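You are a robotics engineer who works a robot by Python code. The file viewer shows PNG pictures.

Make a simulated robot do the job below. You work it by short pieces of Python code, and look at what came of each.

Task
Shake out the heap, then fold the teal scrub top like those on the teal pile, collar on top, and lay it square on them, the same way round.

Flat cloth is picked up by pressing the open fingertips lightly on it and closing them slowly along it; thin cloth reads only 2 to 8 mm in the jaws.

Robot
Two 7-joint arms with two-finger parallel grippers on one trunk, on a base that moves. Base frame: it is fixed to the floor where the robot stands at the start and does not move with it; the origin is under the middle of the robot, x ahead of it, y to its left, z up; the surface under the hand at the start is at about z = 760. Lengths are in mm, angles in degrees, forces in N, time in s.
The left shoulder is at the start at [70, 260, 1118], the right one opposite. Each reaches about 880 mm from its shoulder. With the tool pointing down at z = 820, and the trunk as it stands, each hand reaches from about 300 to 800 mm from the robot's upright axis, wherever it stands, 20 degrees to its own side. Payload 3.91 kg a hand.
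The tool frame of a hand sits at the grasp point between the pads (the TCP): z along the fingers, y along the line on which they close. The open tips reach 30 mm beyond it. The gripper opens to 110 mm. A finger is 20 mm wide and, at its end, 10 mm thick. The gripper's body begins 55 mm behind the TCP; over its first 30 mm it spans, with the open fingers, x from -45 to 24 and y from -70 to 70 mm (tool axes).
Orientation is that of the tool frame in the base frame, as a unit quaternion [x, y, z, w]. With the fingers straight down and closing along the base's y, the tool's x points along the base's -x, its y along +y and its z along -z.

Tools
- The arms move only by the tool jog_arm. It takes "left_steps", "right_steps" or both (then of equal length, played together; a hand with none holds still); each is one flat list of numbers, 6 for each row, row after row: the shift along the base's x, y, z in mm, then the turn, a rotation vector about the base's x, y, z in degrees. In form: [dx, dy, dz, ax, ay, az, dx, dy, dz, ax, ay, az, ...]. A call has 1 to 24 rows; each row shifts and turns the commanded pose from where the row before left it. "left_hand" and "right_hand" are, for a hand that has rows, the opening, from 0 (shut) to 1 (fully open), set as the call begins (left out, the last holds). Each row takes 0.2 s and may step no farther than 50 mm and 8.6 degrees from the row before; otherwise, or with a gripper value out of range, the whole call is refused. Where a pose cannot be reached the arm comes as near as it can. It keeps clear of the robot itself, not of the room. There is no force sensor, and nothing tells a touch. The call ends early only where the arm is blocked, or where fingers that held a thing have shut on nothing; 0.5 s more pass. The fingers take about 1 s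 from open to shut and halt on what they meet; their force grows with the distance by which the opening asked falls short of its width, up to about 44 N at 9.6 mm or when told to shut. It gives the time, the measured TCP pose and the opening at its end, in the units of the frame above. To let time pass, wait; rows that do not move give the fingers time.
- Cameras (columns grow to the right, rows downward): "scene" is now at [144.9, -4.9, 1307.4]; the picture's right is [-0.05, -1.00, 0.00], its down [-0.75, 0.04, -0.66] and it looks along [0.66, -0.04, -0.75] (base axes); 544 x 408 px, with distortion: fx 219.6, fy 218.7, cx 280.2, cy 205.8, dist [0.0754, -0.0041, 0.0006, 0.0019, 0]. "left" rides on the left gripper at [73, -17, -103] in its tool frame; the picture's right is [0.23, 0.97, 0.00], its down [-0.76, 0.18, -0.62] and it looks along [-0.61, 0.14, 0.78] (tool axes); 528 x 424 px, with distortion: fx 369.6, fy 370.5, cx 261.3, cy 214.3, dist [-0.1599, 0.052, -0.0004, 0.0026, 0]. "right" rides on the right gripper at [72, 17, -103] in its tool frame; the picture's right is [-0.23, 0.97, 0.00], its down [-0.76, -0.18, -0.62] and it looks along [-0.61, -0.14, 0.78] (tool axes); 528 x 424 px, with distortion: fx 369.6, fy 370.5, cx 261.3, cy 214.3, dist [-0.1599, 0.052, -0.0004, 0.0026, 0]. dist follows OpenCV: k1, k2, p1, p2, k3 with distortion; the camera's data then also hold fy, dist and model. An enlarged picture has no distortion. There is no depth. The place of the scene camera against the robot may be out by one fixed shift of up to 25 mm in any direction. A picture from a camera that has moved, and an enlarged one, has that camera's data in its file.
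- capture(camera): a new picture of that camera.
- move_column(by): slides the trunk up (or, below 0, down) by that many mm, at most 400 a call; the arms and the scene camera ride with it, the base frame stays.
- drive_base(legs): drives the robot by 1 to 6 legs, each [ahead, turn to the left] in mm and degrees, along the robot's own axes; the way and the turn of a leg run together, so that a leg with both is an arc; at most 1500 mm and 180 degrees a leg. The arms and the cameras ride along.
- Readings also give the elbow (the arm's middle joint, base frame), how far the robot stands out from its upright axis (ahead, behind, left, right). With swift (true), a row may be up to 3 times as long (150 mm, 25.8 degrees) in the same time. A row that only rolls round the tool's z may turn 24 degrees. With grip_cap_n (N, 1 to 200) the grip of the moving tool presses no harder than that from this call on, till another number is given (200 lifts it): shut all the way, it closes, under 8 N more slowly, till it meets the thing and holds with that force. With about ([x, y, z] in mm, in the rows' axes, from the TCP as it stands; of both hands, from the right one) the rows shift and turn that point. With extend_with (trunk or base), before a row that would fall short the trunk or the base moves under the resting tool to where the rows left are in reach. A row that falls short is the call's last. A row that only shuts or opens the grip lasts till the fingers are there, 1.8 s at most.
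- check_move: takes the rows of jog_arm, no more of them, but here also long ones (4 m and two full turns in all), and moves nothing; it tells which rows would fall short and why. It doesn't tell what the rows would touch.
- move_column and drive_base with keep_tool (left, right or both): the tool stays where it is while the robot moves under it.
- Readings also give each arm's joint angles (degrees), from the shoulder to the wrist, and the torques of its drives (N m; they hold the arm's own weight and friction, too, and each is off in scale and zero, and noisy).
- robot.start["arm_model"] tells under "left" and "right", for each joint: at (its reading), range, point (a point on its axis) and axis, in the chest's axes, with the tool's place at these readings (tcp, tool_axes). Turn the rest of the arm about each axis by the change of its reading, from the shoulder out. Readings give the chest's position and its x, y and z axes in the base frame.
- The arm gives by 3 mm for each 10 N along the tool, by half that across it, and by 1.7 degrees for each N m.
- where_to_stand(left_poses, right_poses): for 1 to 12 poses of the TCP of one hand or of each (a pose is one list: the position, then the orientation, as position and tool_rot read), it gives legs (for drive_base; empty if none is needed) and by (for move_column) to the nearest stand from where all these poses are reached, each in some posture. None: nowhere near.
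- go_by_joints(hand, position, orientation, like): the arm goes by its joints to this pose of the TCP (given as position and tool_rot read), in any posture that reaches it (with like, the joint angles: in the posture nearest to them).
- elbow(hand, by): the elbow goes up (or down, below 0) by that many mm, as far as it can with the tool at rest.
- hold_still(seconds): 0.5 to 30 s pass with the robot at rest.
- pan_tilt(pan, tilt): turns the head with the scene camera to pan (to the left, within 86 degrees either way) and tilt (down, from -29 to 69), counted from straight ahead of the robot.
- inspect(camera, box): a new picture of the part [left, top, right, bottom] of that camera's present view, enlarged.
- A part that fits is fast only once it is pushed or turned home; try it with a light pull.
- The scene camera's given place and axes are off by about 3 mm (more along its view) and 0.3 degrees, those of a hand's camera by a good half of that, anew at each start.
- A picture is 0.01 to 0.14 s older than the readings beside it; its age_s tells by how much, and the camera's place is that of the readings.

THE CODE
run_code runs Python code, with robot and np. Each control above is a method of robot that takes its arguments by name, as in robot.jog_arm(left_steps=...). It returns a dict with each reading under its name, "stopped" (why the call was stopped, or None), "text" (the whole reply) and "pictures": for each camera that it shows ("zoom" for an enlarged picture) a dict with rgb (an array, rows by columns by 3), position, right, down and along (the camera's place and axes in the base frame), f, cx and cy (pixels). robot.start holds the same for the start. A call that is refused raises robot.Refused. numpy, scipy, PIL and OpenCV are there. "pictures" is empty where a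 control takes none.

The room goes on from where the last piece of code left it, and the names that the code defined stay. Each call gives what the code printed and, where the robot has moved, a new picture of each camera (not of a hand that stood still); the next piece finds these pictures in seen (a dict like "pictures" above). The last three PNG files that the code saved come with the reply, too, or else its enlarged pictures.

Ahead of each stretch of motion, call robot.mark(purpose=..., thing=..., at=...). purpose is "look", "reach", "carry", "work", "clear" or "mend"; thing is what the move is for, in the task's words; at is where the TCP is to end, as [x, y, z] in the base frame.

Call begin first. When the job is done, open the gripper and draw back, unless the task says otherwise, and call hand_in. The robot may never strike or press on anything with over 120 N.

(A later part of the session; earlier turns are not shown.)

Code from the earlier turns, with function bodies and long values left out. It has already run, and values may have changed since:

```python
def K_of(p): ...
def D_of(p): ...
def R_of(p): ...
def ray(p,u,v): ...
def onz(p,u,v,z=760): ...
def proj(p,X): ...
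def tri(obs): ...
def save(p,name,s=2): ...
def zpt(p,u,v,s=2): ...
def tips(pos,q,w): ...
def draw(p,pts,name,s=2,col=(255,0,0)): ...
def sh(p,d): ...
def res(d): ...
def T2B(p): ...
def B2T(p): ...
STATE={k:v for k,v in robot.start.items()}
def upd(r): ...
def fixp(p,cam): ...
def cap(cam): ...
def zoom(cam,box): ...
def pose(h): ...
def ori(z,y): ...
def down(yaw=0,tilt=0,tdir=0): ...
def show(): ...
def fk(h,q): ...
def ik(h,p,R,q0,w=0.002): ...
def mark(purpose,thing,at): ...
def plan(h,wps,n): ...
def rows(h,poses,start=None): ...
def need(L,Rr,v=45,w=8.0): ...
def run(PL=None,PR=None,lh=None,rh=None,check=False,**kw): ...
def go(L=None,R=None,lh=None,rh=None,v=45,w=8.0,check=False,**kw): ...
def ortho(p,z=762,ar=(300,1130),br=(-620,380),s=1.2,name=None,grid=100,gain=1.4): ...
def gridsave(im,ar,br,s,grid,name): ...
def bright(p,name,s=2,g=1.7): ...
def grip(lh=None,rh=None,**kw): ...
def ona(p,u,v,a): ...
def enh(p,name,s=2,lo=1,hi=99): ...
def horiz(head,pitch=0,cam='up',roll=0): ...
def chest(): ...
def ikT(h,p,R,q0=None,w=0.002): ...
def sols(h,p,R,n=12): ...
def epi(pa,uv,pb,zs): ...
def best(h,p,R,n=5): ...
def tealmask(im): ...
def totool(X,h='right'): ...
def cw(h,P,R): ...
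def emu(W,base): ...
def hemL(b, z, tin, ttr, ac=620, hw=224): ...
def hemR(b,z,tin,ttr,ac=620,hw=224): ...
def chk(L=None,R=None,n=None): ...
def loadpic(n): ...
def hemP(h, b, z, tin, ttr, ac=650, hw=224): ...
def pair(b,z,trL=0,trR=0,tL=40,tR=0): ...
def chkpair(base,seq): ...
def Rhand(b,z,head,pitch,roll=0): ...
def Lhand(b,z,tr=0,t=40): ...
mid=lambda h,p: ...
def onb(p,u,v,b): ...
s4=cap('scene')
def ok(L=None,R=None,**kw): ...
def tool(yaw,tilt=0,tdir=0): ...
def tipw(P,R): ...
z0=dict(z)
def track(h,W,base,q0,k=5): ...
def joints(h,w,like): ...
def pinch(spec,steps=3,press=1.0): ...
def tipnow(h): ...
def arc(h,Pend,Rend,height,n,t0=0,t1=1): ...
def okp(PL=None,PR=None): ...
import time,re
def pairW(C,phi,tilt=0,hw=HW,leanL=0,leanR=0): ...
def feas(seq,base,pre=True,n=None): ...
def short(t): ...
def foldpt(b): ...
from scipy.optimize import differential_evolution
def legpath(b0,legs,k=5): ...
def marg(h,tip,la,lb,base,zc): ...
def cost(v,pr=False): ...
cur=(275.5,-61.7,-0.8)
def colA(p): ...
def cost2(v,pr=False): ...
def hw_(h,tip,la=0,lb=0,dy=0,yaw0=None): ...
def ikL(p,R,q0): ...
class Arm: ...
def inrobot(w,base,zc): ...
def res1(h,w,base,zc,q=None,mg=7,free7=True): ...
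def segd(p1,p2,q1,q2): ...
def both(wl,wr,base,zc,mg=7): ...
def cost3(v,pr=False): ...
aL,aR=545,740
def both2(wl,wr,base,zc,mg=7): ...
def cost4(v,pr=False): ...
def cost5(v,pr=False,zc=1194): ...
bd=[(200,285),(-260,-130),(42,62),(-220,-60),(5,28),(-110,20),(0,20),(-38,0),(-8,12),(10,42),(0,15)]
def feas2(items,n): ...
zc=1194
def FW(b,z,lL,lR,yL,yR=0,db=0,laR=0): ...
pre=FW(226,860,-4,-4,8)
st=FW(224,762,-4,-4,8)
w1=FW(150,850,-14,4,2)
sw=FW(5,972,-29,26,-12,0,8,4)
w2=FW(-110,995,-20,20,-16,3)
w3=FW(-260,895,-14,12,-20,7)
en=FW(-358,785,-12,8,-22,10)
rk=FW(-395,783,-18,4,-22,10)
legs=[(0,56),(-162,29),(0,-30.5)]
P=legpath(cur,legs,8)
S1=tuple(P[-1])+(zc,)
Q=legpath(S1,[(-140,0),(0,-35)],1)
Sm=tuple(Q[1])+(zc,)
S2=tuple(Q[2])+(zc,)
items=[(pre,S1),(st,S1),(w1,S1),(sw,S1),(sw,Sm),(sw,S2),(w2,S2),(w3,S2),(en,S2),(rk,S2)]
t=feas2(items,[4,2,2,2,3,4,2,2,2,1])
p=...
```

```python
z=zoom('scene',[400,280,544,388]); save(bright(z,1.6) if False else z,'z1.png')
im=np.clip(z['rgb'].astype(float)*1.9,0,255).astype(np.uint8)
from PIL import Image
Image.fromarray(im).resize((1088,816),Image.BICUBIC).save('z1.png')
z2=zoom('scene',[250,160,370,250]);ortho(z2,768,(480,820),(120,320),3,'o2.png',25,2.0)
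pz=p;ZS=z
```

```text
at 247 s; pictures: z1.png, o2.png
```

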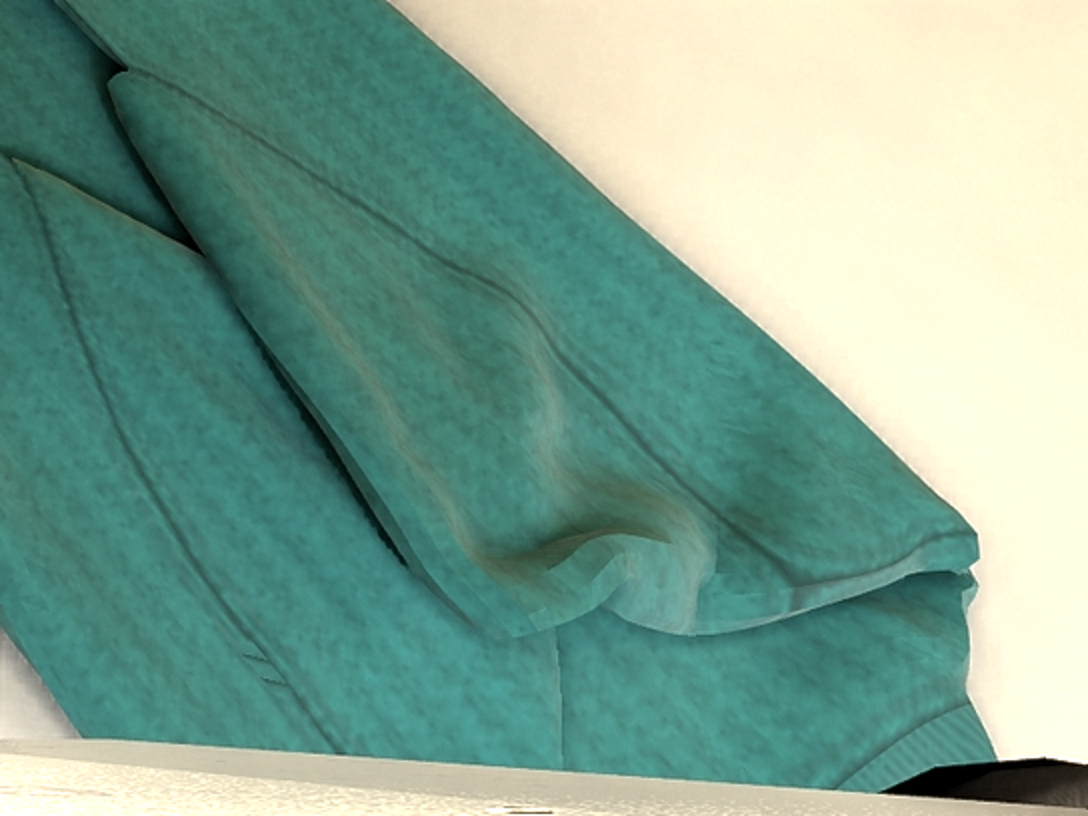

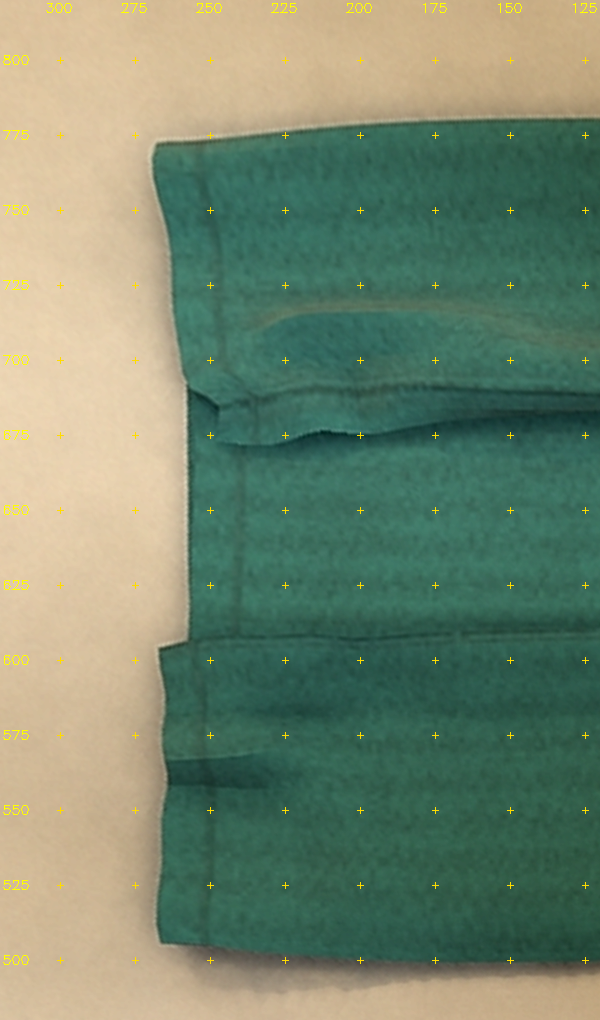

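```python
aL,aR=541,742
pre=(hw_('left',(aL,243,825),0,-5,8),hw_('right',(aR,243,825),0,-5,0))
midw=(hw_('left',(440,250,860),0,-3,-10),hw_('right',(700,130,865),0,-3,-15))
if ok([midw[0],pre[0]],[midw[1],pre[1]]):
    mark('reach','teal scrub top (hem corners, for the half fold)',pre[0][0])
    go([midw[0],pre[0]],[midw[1],pre[1]],lh=0.38,rh=0.38,v=42)
show()
pl=cap('left');pr=cap('right')
ortho(pl,766,(470,640),(170,330),4,'o1.png',10,2.0);ortho(pr,766,(660,830),(170,330),4,'o2.png',10,1.6)
```

```text
left [541.4 245.4 855.4] z [-0.0, -0.09, -1.0] y [-0.14, 0.99, -0.09] w 42.0 q [91.5, -4.0, -112.3, 65.5, -68.7, 15.3, 115.2] elb [ 314.3  269.4 1193. ]
right [742.6 245.2 855.2] z [-0.01, -0.09, -1.0] y [0.0, -1.0, 0.09] w 41.6 q [88.8, -9.7, -148.1, 25.7, -61.5, 50.7, 11.2] elb [ 623.    39.4 1161. ]
t 249.9 base [ 222.  -213.5] 54.2 chest [ 219.8 -211.7 1195.2] trunk [-705.0, 235.0] head [0.0, 55.0] stopped None
at 250 s; pictures: scene, right, left, o1.png, o2.png
```

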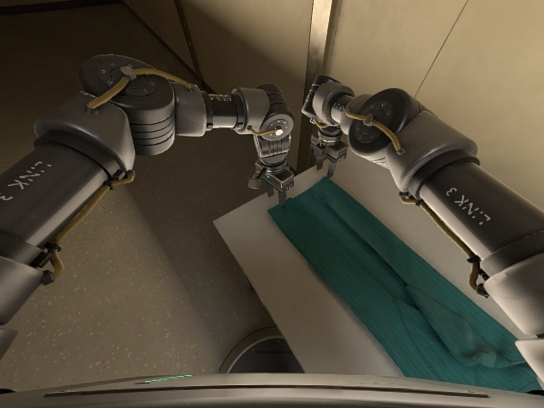

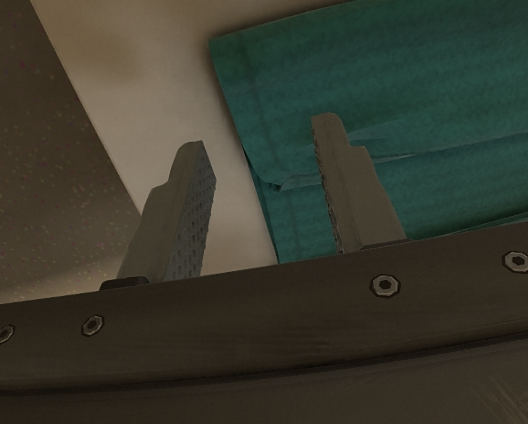

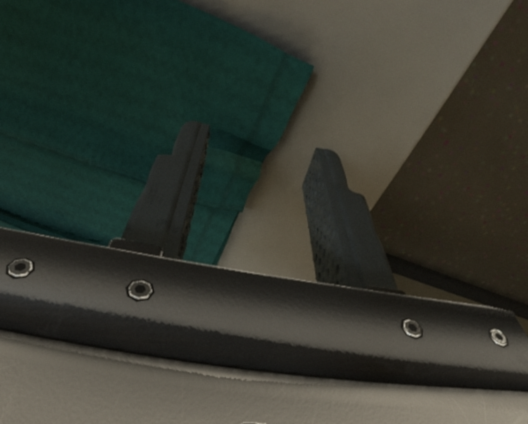

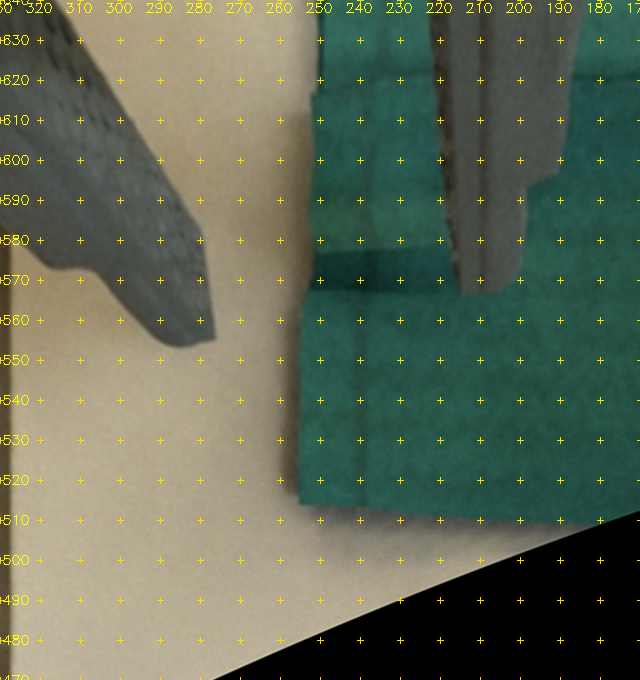

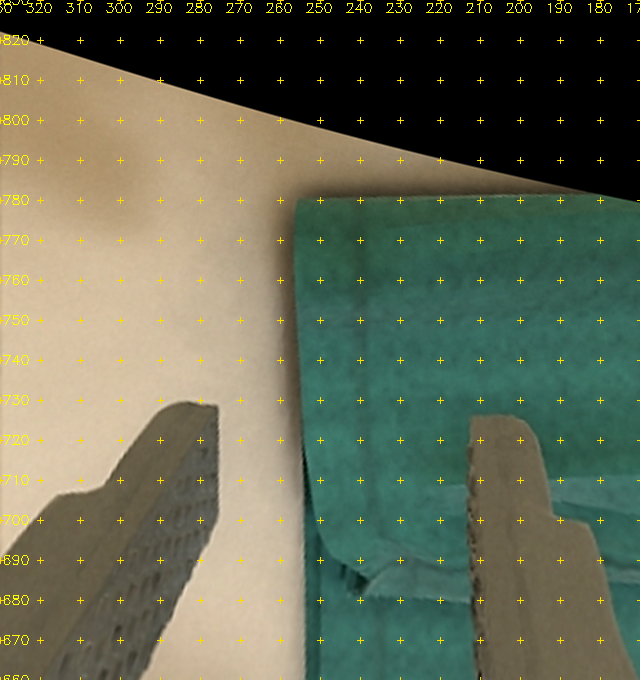

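```python
for laR,aR_ in ((0,742),(3,742),(5,740)):
    st=(hw_('left',(aL,242.5,762),0,-5,6),hw_('right',(aR_,242.5,762),laR,-4.5,0))
    q,e,P,_=res1('right',st[1],(222,-213.5,54.2),1195,q=STATE['right_joint angles'],mg=0)
    print(laR,ok([st[0]],[st[1]],v=15),q.round(),round(e,1))
```

```text
5 rows; right hand would fall short: row 2, 4 (row 2: joint 3 at its end (1 is at the shoulder); short by 7.0 mm and 0.0 degrees; another posture of the arm reaches the last pose; with extend_with the robot looks for a place from which the rows are in reach)

0 False [  84.   -8. -147.   29.  -53.   44.   19.] 8.7
5 rows; right hand would fall short: row 4 (row 4: joint 3 at its end (1 is at the shoulder); short by 7.0 mm and 1.0 degrees; another posture of the arm reaches the last pose; with extend_with the robot looks for a place from which the rows are in reach)

3 False [  83.  -10. -147.   25.  -57.   42.   16.] 4.0
5 True [  82.  -12. -147.   22.  -59.   41.   14.] 1.9
at 250 s; pictures: scene
```

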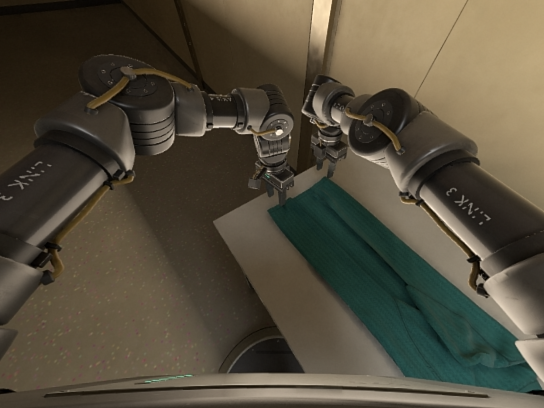

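```python
aL,aR=541,742
zc=1145
S1=(222,-213.5,54.2,zc)
Q=legpath(S1,[(-135,0),(0,-35)],1);Sm=tuple(Q[1])+(zc,);S2=tuple(Q[2])+(zc,)
st=(hw_('left',(aL,242.5,762),0,-5,6),hw_('right',(aR,242.5,762),3,-4.5,0))
w1=FW(150,850,-14,4,2,0,0,3);sw=FW(5,972,-29,26,-12,0,8,4)
w2=FW(-110,995,-20,20,-16,3);w3=FW(-260,895,-14,12,-20,7);en=FW(-358,785,-12,8,-22,10);rk=FW(-395,783,-18,4,-22,10)
items=[(st,S1),(w1,S1),(sw,S1),(sw,Sm),(sw,S2),(w2,S2),(w3,S2),(en,S2),(rk,S2)]
print(np.round(S2),feas2(items,[2,3,3,3,4,2,3,2,2]))
for w,b in items:
    el,er,dd,ql,qr=both(w[0],w[1],b,zc,4);print(round(el),round(er),round(dd),ql.round(),qr.round())
```

```text
[ 143. -323.   19. 1145.] every row is in reach
0 0 133 [  90.   -4. -112.   65.  -68.   14.  112.] [  86.  -11. -142.   22.  -67.   42.    7.]
0 0 198 [  97.   -2. -103.   80.  -71.   21.  122.] [ 102.   23. -113.   86.  -70.    8.   28.]
0 0 204 [103.  -4. -89.  91. -68.  33. 128.] [ 119.   60. -105.  135.  -69.   -2.   40.]
0 0 204 [ 108.  -19. -113.   44.  -74.   61.   92.] [ 113.   48. -107.  103.  -63.    2.   21.]
0 0 204 [ 108.   43. -100.  106.  -65.   33.  130.] [ 104.   -9. -103.   48.  -60.   22.   -4.]
0 0 202 [111.  26. -93. 113. -67.  26. 150.] [ 109.    5. -102.   67.  -67.   24.   -6.]
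0 0 201 [100.   0. -95. 107. -68.   8. 160.] [ 103.   23. -106.   90.  -67.   13.   -9.]
0 0 201 [  87.  -17. -102.   89.  -67.   -2.  155.] [  95.   33. -113.   95.  -62.    3.  -19.]
0 0 201 [  85.  -18. -101.   87.  -62.   -3.  153.] [  96.   35. -115.   96.  -64.    3.  -20.]
at 250 s; pictures: scene
```

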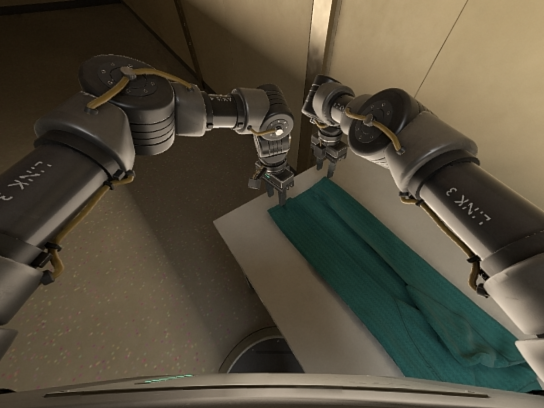

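```python
mark('reach','teal scrub top (hem corners, for the half fold)',st[0][0])
r=upd(robot.move_column(by=-48));print(r['stopped'])
if ok([st[0]],[st[1]],v=8):
    go([st[0]],[st[1]],v=8,w=2)
    print(tipnow('left'),tipnow('right'));show()
    if abs(tipnow('right')[2]-762)<2.5 and abs(tipnow('left')[2]-762)<2.5:
        dl=-pose('left')[1].apply([0,1,0]);dl[2]=0;dl/=np.linalg.norm(dl)
        dr=pose('right')[1].apply([0,1,0]);dr[2]=0;dr/=np.linalg.norm(dr)
        print(dl,dr)
        pinch({'left':(dl,5.5),'right':(dr,5.5)})
        print(tipnow('left'),tipnow('right'));show()
save(cap('left'),'l.png');bright(cap('left'),'l.png') if False else None
def sv(cam,name,g=1.8):
    p=cap(cam);im=np.clip(p['rgb'].astype(float)*g,0,255).astype(np.uint8)
    Image.fromarray(im).resize((im.shape[1]*2,im.shape[0]*2),Image.BICUBIC).save(name);return p
sv('left','l.png',2.2);sv('right','r.png',1.8)
```

```text
None
[541.3 242.6 762.9] [741.8 242.2 763.9]
left [541.3 245.2 792.8] z [-0.0, -0.09, -1.0] y [-0.1, 0.99, -0.09] w 42.0 q [90.3, -4.7, -114.0, 64.2, -67.0, 15.4, 112.9] elb [ 316.2  266.3 1137. ]
right [740.2 244.7 793.8] z [0.05, -0.08, -1.0] y [-0.0, -1.0, 0.08] w 41.8 q [87.4, -9.9, -143.8, 25.9, -64.3, 42.6, 10.0] elb [ 619.    40.2 1106. ]
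t 252.0 base [ 222.  -213.5] 54.2 chest [ 218.9 -212.5 1147. ] trunk [-657.0, 283.0] head [0.0, 55.1] stopped None
[ 0.1 -1.   0. ] [-0. -1.  0.]
[543.  224.8 763.8] [741.3 224.9 764.6]
left [542.8 227.4 793.7] z [0.01, -0.09, -1.0] y [-0.1, 0.99, -0.09] w 6.5 q [90.1, -4.6, -112.4, 67.4, -67.1, 13.1, 115.8] elb [ 316.2  266.3 1136. ]
right [739.7 227.3 794.5] z [0.05, -0.08, -1.0] y [0.0, -1.0, 0.08] w 8.2 q [89.6, -3.2, -129.9, 37.0, -68.9, 28.4, 9.0] elb [ 655.6   24.2 1124. ]
t 255.0 base [ 222.  -213.5] 54.2 chest [ 218.5 -212.8 1146.9] trunk [-657.0, 283.0] head [0.0, 55.0] stopped None
at 255 s; pictures: scene, right, left, l.png, r.png
```

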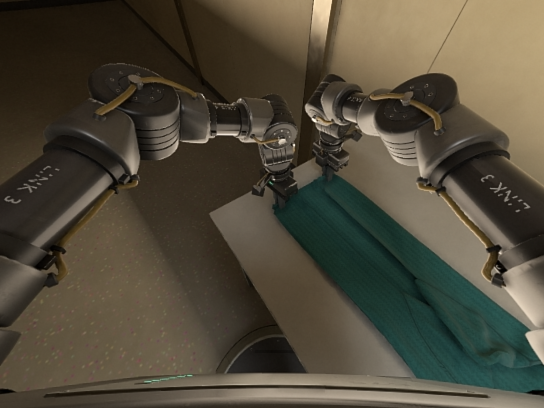

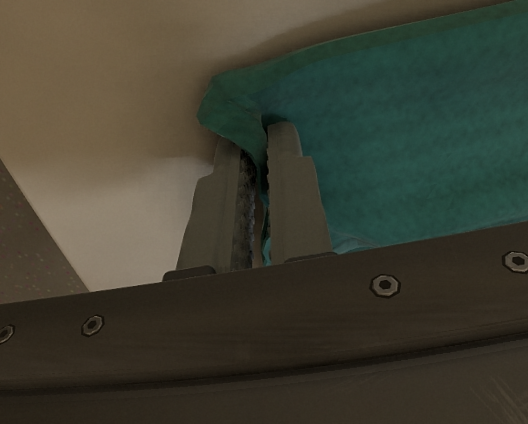

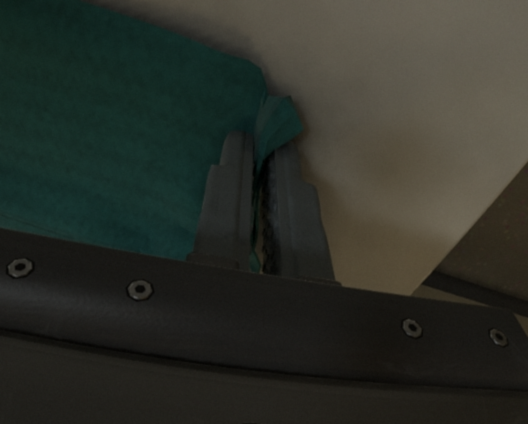

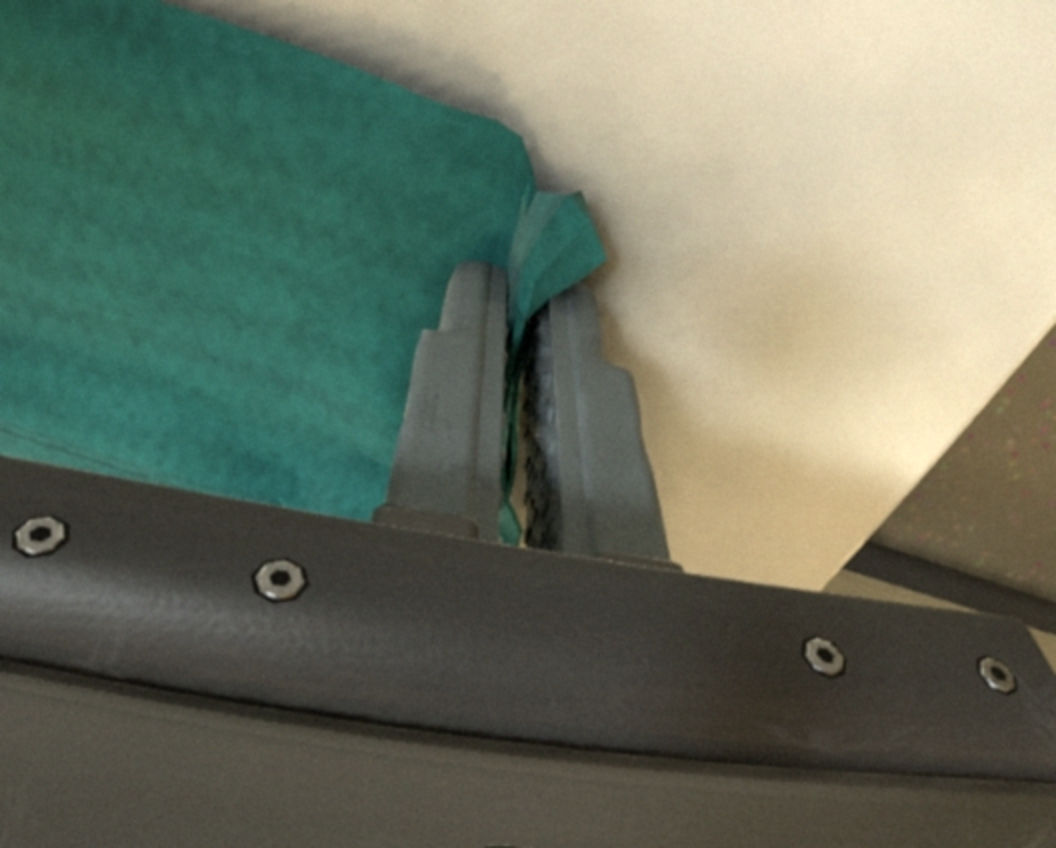

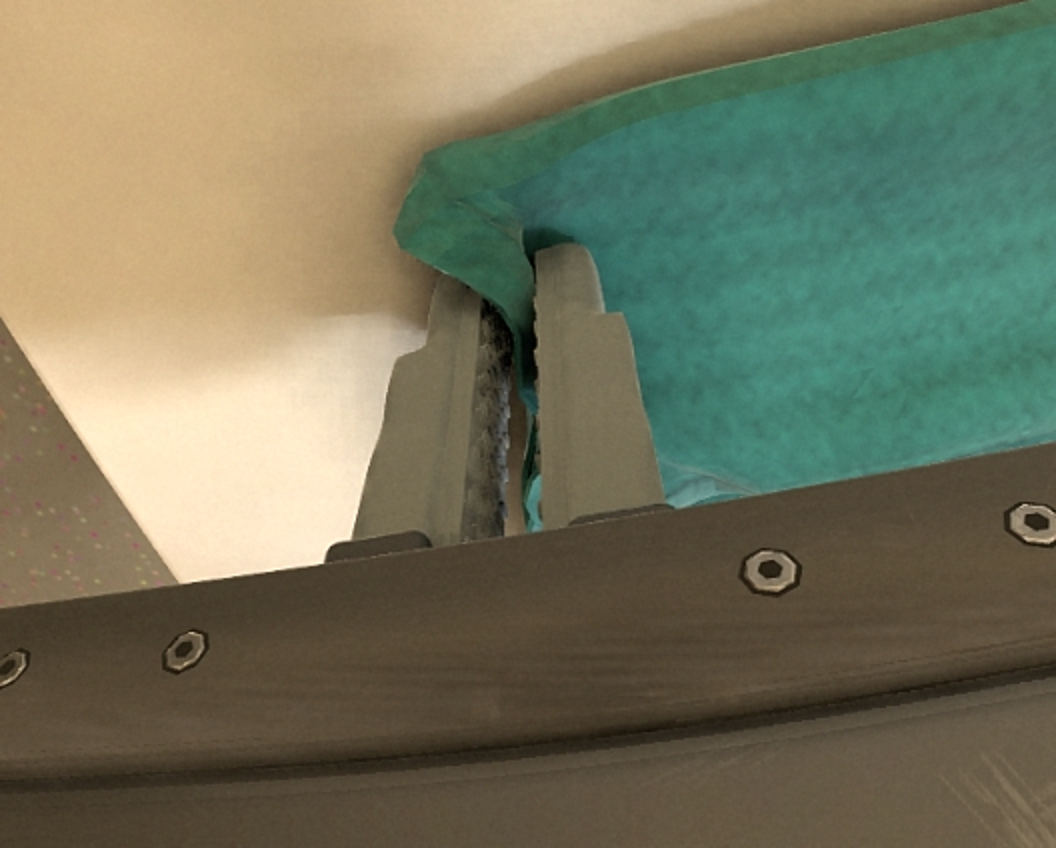

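```python
aL,aR=542.5,741.5
w0=FW(205,795,-8,-3,5,0,0,3);w1=FW(140,860,-15,5,1,0,2,3);w1b=FW(70,925,-23,16,-6,0,5,4);sw=FW(5,975,-29,26,-12,0,8,4)
W=[w0,w1,w1b,sw]
if ok([w[0] for w in W],[w[1] for w in W],v=25,w=5):
    mark('work','teal scrub top (half fold, hem up to the shoulders)',sw[0][0])
    go([w[0] for w in W],[w[1] for w in W],v=25,w=5)
show();print(tipnow('left'),tipnow('right'))
sv('scene','s.png',1.5)
```

```text
left [542.7  27.2 998. ] z [-0.0, -0.48, -0.87] y [0.21, 0.86, -0.47] w 5.0 q [102.5, -5.2, -89.0, 89.7, -67.9, 33.3, 127.7] elb [ 315.6  255.6 1228. ]
right [740.  -17.4 997.7] z [0.06, 0.43, -0.9] y [0.01, -0.9, -0.43] w 3.8 q [119.7, 60.3, -107.0, 134.5, -68.4, -2.2, 39.2] elb [ 836.9 -337.3 1245. ]
t 259.3 base [ 221.9 -213.6] 54.2 chest [ 219.8 -211.8 1146.6] trunk [-657.0, 283.0] head [0.0, 55.0] stopped None
[542.6  12.6 971.8] [741.9  -4.4 970.7]
at 259 s; pictures: scene, right, left, s.png
```

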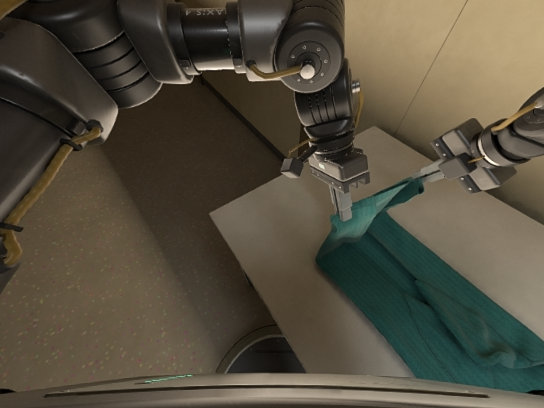

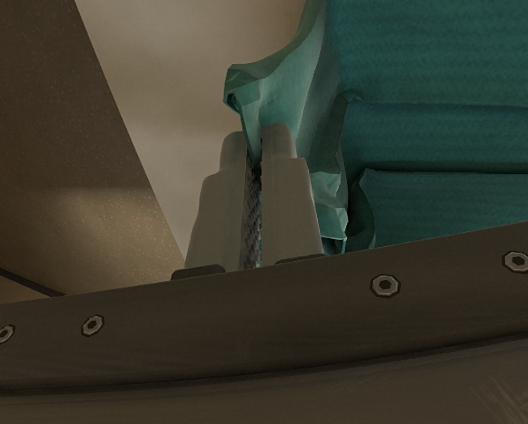

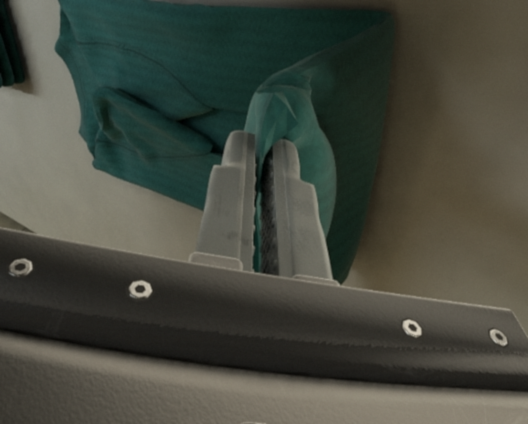

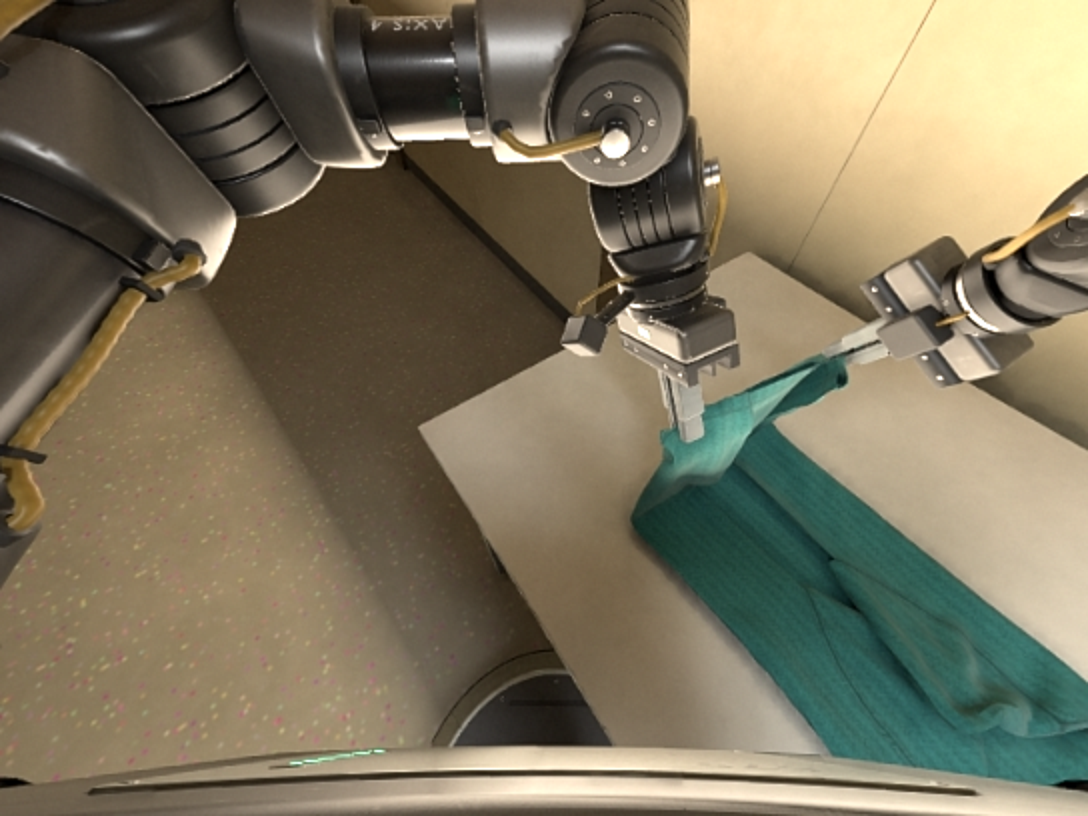

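```python
def svz(cam,box,name,g=1.6):
    z=zoom(cam,box);im=np.clip(z['rgb'].astype(float)*g,0,255).astype(np.uint8)
    Image.fromarray(im).resize((im.shape[1]*2,im.shape[0]*2),Image.BICUBIC).save(name);return z
svz('right',[130,0,450,260],'r.png',1.9);svz('scene',[305,160,445,265],'s.png',1.6);svz('left',[130,0,450,260],'l.png',2.0)
```

```text
at 260 s; pictures: r.png, s.png, l.png
```

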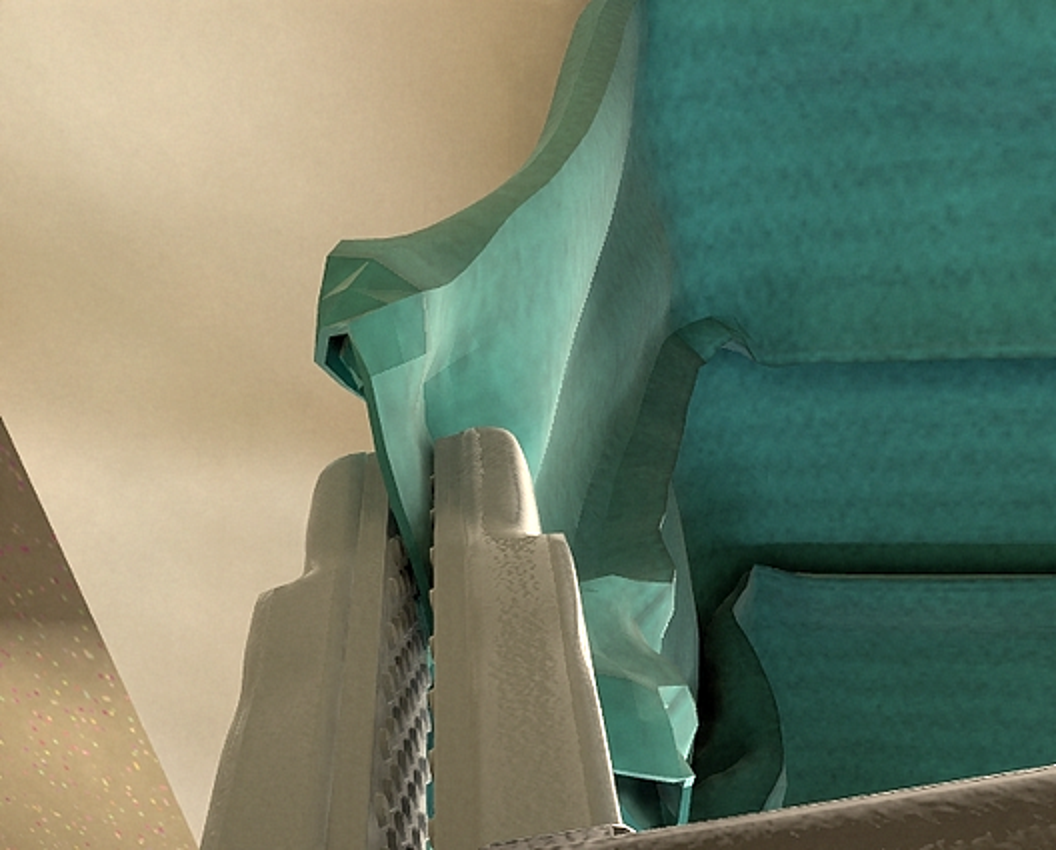

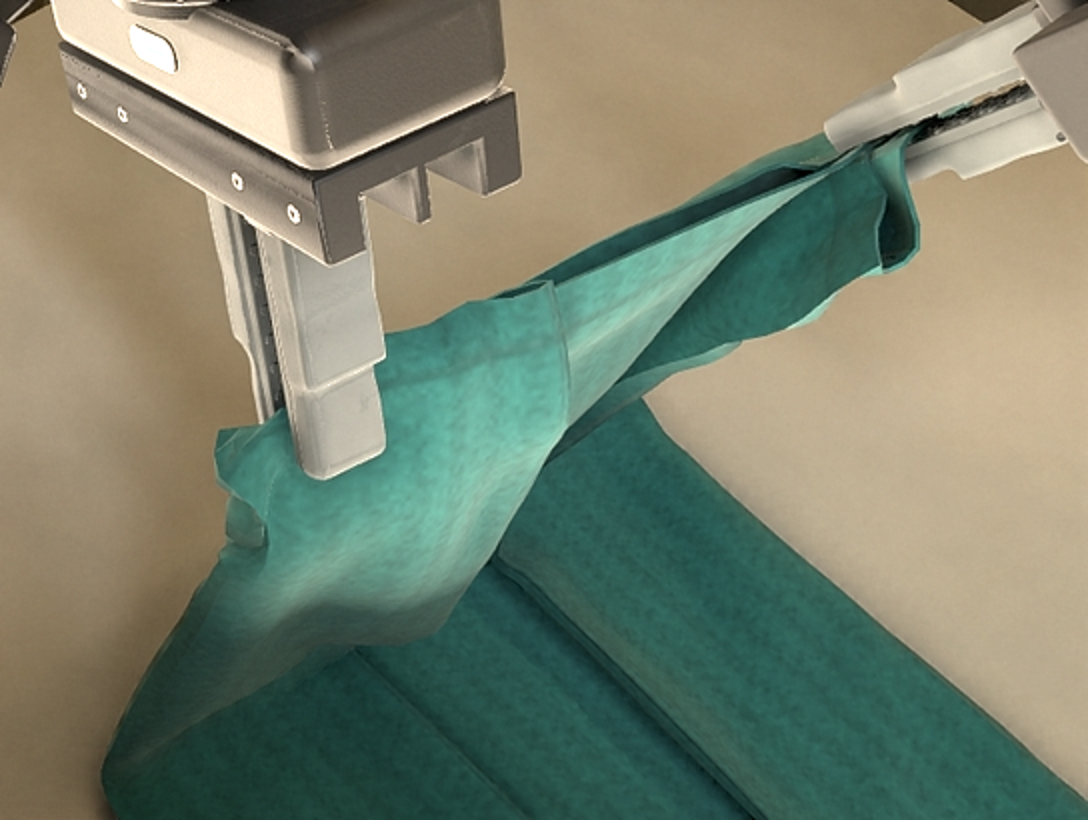

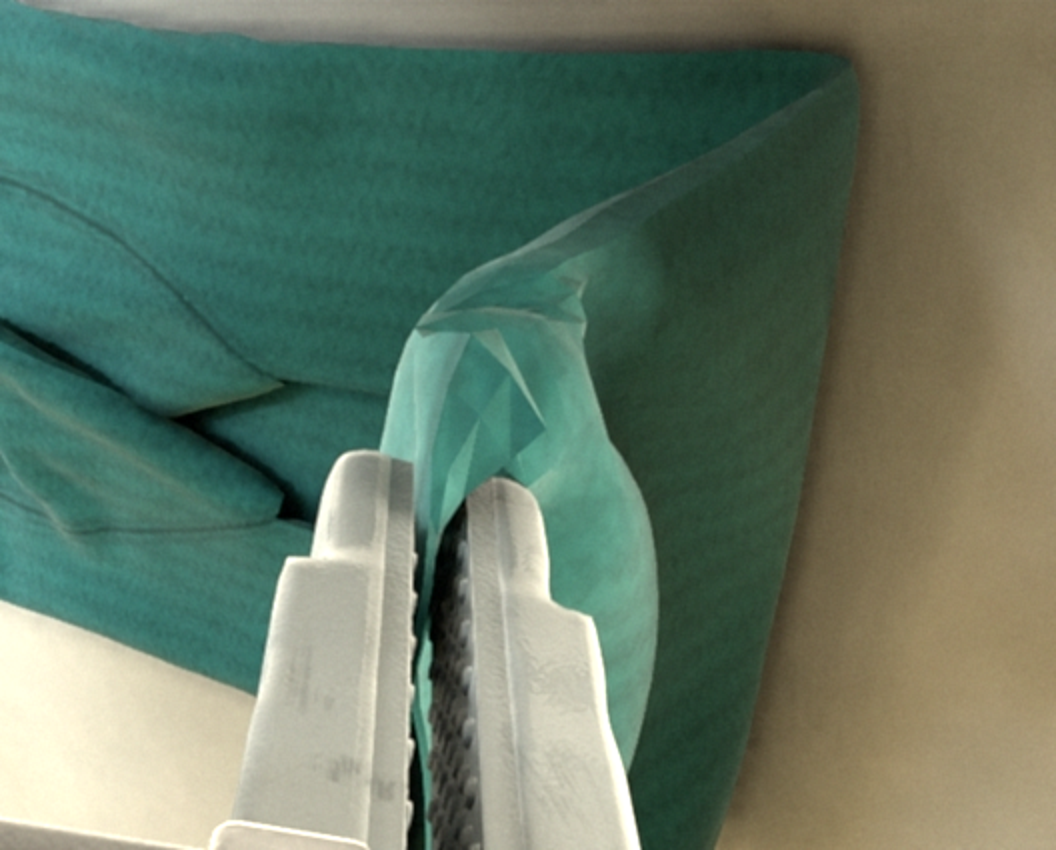

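```python
mark('work','teal scrub top (half fold, hem up to the shoulders)',pose('left')[0])
r=upd(robot.drive_base(legs=[[-135,0],[0,-35]],keep_tool='both'));print(r['stopped'],r['text'][:300])
show();print(tipnow('left'),tipnow('right'))
sv('scene','s.png',1.5)
```

```text
None t: 268.6
left_position: [485.7, 251.7, 997.8]
left_tool_rot: [-0.104, 0.962, -0.238, 0.077]
left_gripper_width: 5.0
left_joint angles: [103.6, 42.6, -93.3, 105.0, -70.6, 31.4, 129.1]
left_joint torques: [14.83, -1.78, 10.3, -0.99, 0.74, 0.46, -0.18]
left_elbow: [187.0, 378.0, 1216.0]
right_position:
left [546.6  22.9 997.8] z [-0.01, -0.48, -0.87] y [0.22, 0.85, -0.47] w 5.0 q [103.6, 42.6, -93.3, 105.0, -70.6, 31.4, 129.1] elb [ 329.2  263.6 1216. ]
right [743.  -23.7 997.3] z [0.06, 0.43, -0.9] y [0.0, -0.9, -0.43] w 3.8 q [106.4, -7.9, -109.4, 52.7, -54.0, 24.9, 1.2] elb [ 605.6 -353.  1242. ]
t 268.6 base [ 143.  -318.6] 18.4 chest [ 142.3 -318.3 1146.9] trunk [-657.0, 283.0] head [0.0, 55.0] stopped None
[546.3   8.3 971.6] [744.9 -10.7 970.3]
at 269 s; pictures: scene, right, left, s.png
```

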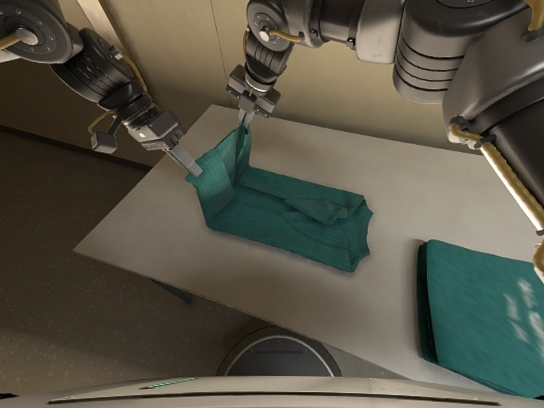

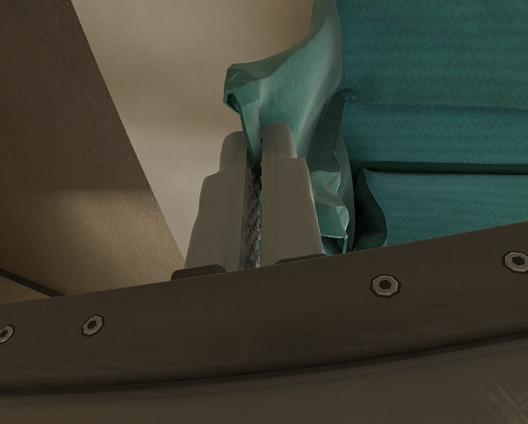

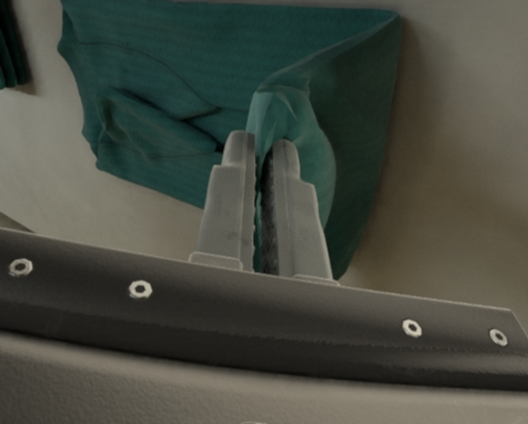

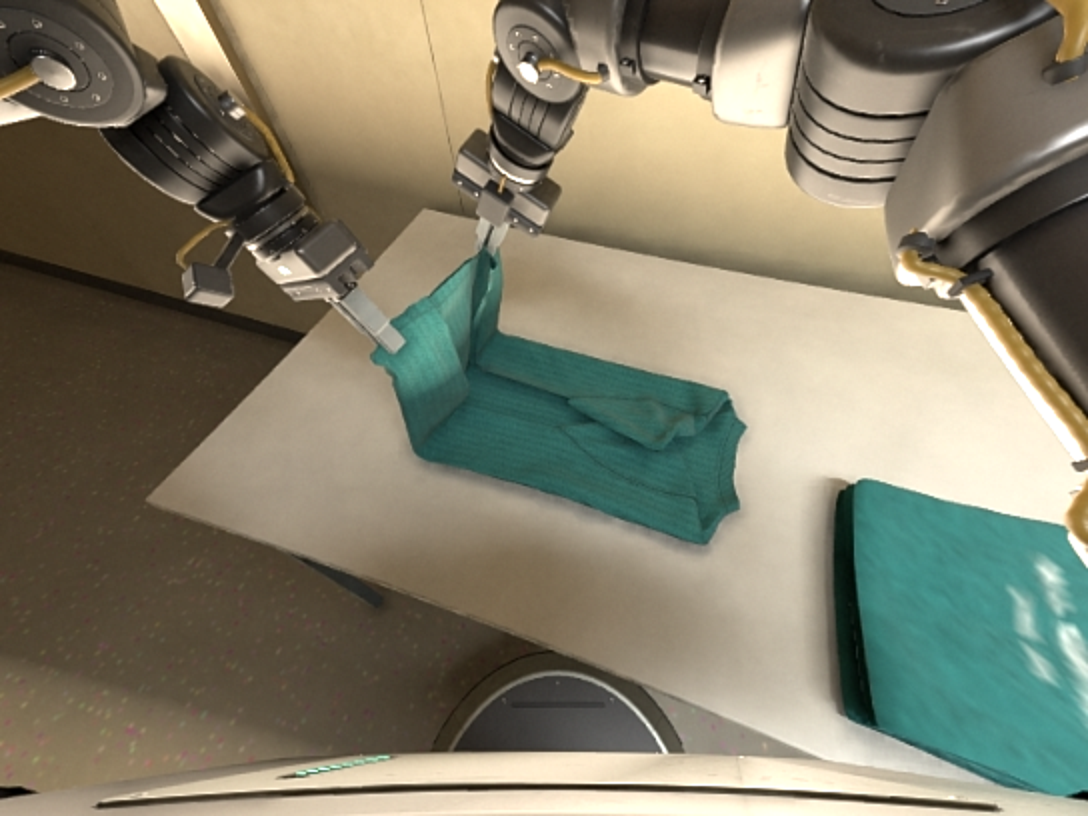

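```python
z=zoom('scene',[270,170,410,290]);ortho(z,770,(470,830),(-460,-200),3,'o1.png',25,1.6)
aL,aR=543,743
w2=FW(-60,995,-24,22,-14,2,4,3);w2b=FW(-130,990,-19,18,-16,3,0,1);w3=FW(-250,895,-14,12,-20,7);w4=FW(-335,815,-11,10,-22,10);en=FW(-360,787,-10,10,-22,10);rk=FW(-395,785,-17,4,-22,10)
W=[w2,w2b,w3,w4,en,rk]
print(ok([w[0] for w in W],[w[1] for w in W],v=25,w=5))
```

```text
True
at 269 s; pictures: scene, o1.png
```

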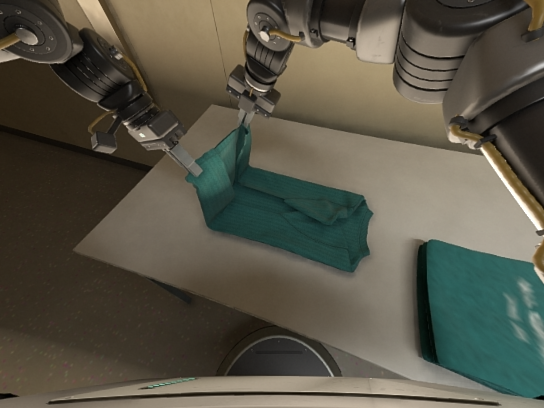

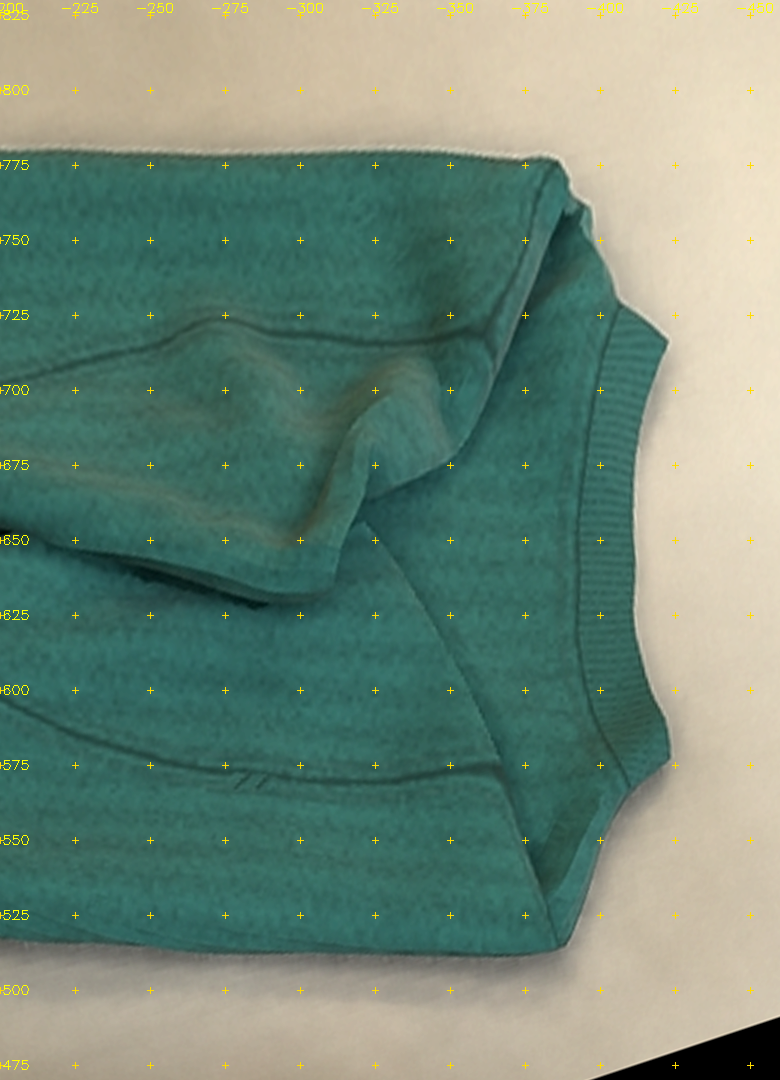

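```python
mark('look','teal pile',pose('left')[0])
r=upd(robot.pan_tilt(pan=-45,tilt=50))
p=cap('scene');sv('scene','s.png',1.3)
print(proj(p,np.array([520,-712,812.])))
```

```text
[[357.1 222.5]]
at 270 s; pictures: scene, s.png
```

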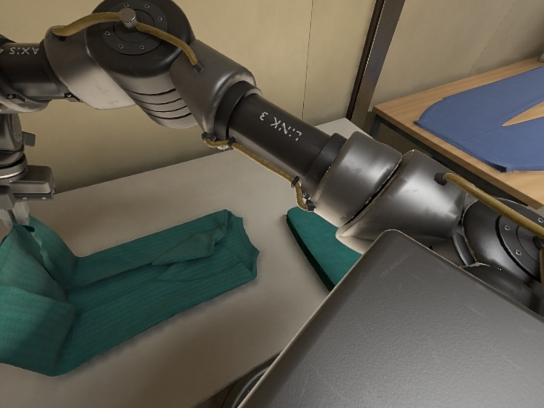

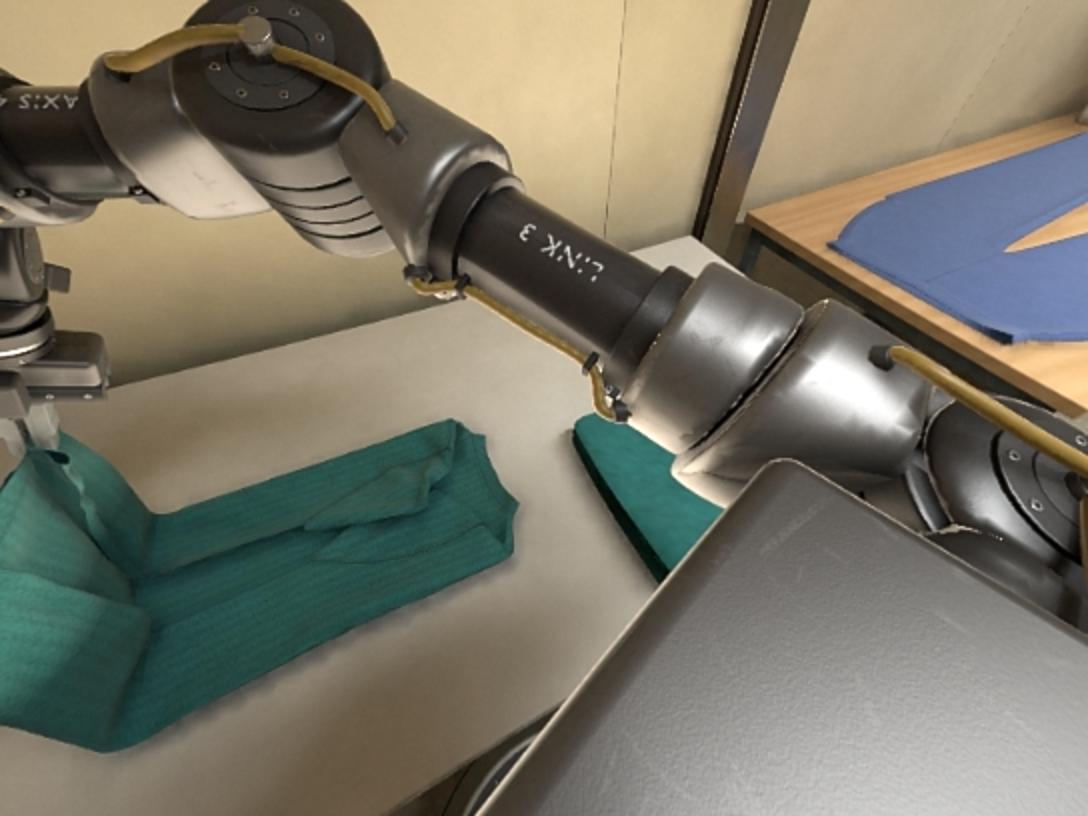

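```python
import os,glob
print(os.getcwd(),sorted(glob.glob('*'))[:80])
cands=[]
def scan(k,v):
    if isinstance(v,dict) and 'rgb' in v:
        try:
            u=proj(v,np.array([[388,-874,812.],[659,-872,812.],[384,-554,812.]]));H,W=v['rgb'].shape[:2]
            d=(np.array([520,-870,812.])-v['position'])@v['along']
            ins=((u[:,0]>0)&(u[:,0]<W)&(u[:,1]>0)&(u[:,1]<H))
            if d>0 and ins[:2].any(): cands.append(k);print(k,ins,v['position'].round(),round(v['f']),v['rgb'].shape)
        except Exception as e: pass
for k,v in list(globals().items()):
    scan(k,v)
    if isinstance(v,dict) and 'rgb' not in v:
        for k2,v2 in list(v.items()): scan((k,k2),v2)
```

```text
/workdir/runs/start0 ['a.png', 'b.png', 'c.png', 'l.png', 'now.json', 'o1.png', 'o2.png', 'pics', 'printed.txt', 'r.png', 's.png', 'z1.png', 'z2.png']
p [ True  True  True] [ 279. -339. 1345.] 220 (408, 544, 3)
s1 [False  True  True] [ 258.  -49. 1618.] 220 (408, 544, 3)
cr [ True  True  True] [ 637.  -57. 1644.] 370 (424, 528, 3)
s2 [False  True  True] [ 258.  -50. 1618.] 220 (408, 544, 3)
s3 [False  True  True] [ 258.  -50. 1618.] 220 (408, 544, 3)
l4 [ True  True False] [ 623.  269. 1558.] 370 (424, 528, 3)
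sc0 [ True  True  True] [ 137.  -66. 1318.] 220 (408, 544, 3)
sA [False  True  True] [ 258.  -50. 1617.] 220 (408, 544, 3)
s4 [ True  True  True] [ 173. -683. 1608.] 220 (408, 544, 3)
zp [False  True  True] [ 176. -119. 1444.] 736 (410, 544, 3)
lp [ True  True  True] [ 540.  -45. 1181.] 767 (425, 528, 3)
z0 [ True  True  True] [ 137.  -66. 1318.] 754 (410, 544, 3)
at 270 s; pictures: none, as the robot has not moved
```

```python
ortho(s4,812,(330,720),(-940,-500),2.2,'o1.png',25,1.4)
im=np.clip(z0['rgb'].astype(float)*1.4,0,255).astype(np.uint8);Image.fromarray(im).resize((1088,820),Image.BICUBIC).save('z1.png')
print(len(glob.glob('pics/*')),sorted(glob.glob('pics/*'))[:60])
```

```text
820 ['pics/000_left.json', 'pics/000_left.png', 'pics/000_right.json', 'pics/000_right.png', 'pics/000_scene.json', 'pics/000_scene.png', 'pics/001_left.json', 'pics/001_left.png', 'pics/001_right.json', 'pics/001_right.png', 'pics/001_scene.json', 'pics/001_scene.png', 'pics/002_zoom.json', 'pics/002_zoom.png', 'pics/003_zoom.json', 'pics/003_zoom.png', 'pics/004_zoom.json', 'pics/004_zoom.png', 'pics/005_zoom.json', 'pics/005_zoom.png', 'pics/006_zoom.json', 'pics/006_zoom.png', 'pics/007_zoom.json', 'pics/007_zoom.png', 'pics/008_zoom.json', 'pics/008_zoom.png', 'pics/010_left.json', 'pics/010_left.png', 'pics/010_right.json', 'pics/010_right.png', 'pics/010_scene.json', 'pics/010_scene.png', 'pics/011_zoom.json', 'pics/011_zoom.png', 'pics/012_scene.json', 'pics/012_scene.png', 'pics/015_right.json', 'pics/015_right.png', 'pics/016_left.json', 'pics/016_left.png', 'pics/016_right.json', 'pics/016_right.png', 'pics/016_scene.json', 'pics/016_scene.png', 'pics/019_left.json', 'pics/019_left.png', 'pics/019_right.json', 'pics/019_right.png', 'pics/019_scene.json', 'pics/019_scene.png',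 'pics/023_left.json', 'pics/023_left.png', 'pics/023_right.json', 'pics/023_right.png', 'pics/023_scene.json', 'pics/023_scene.png', 'pics/024_zoom.json', 'pics/024_zoom.png', 'pics/025_zoom.json', 'pics/025_zoom.png']
at 270 s; pictures: o1.png, z1.png
```

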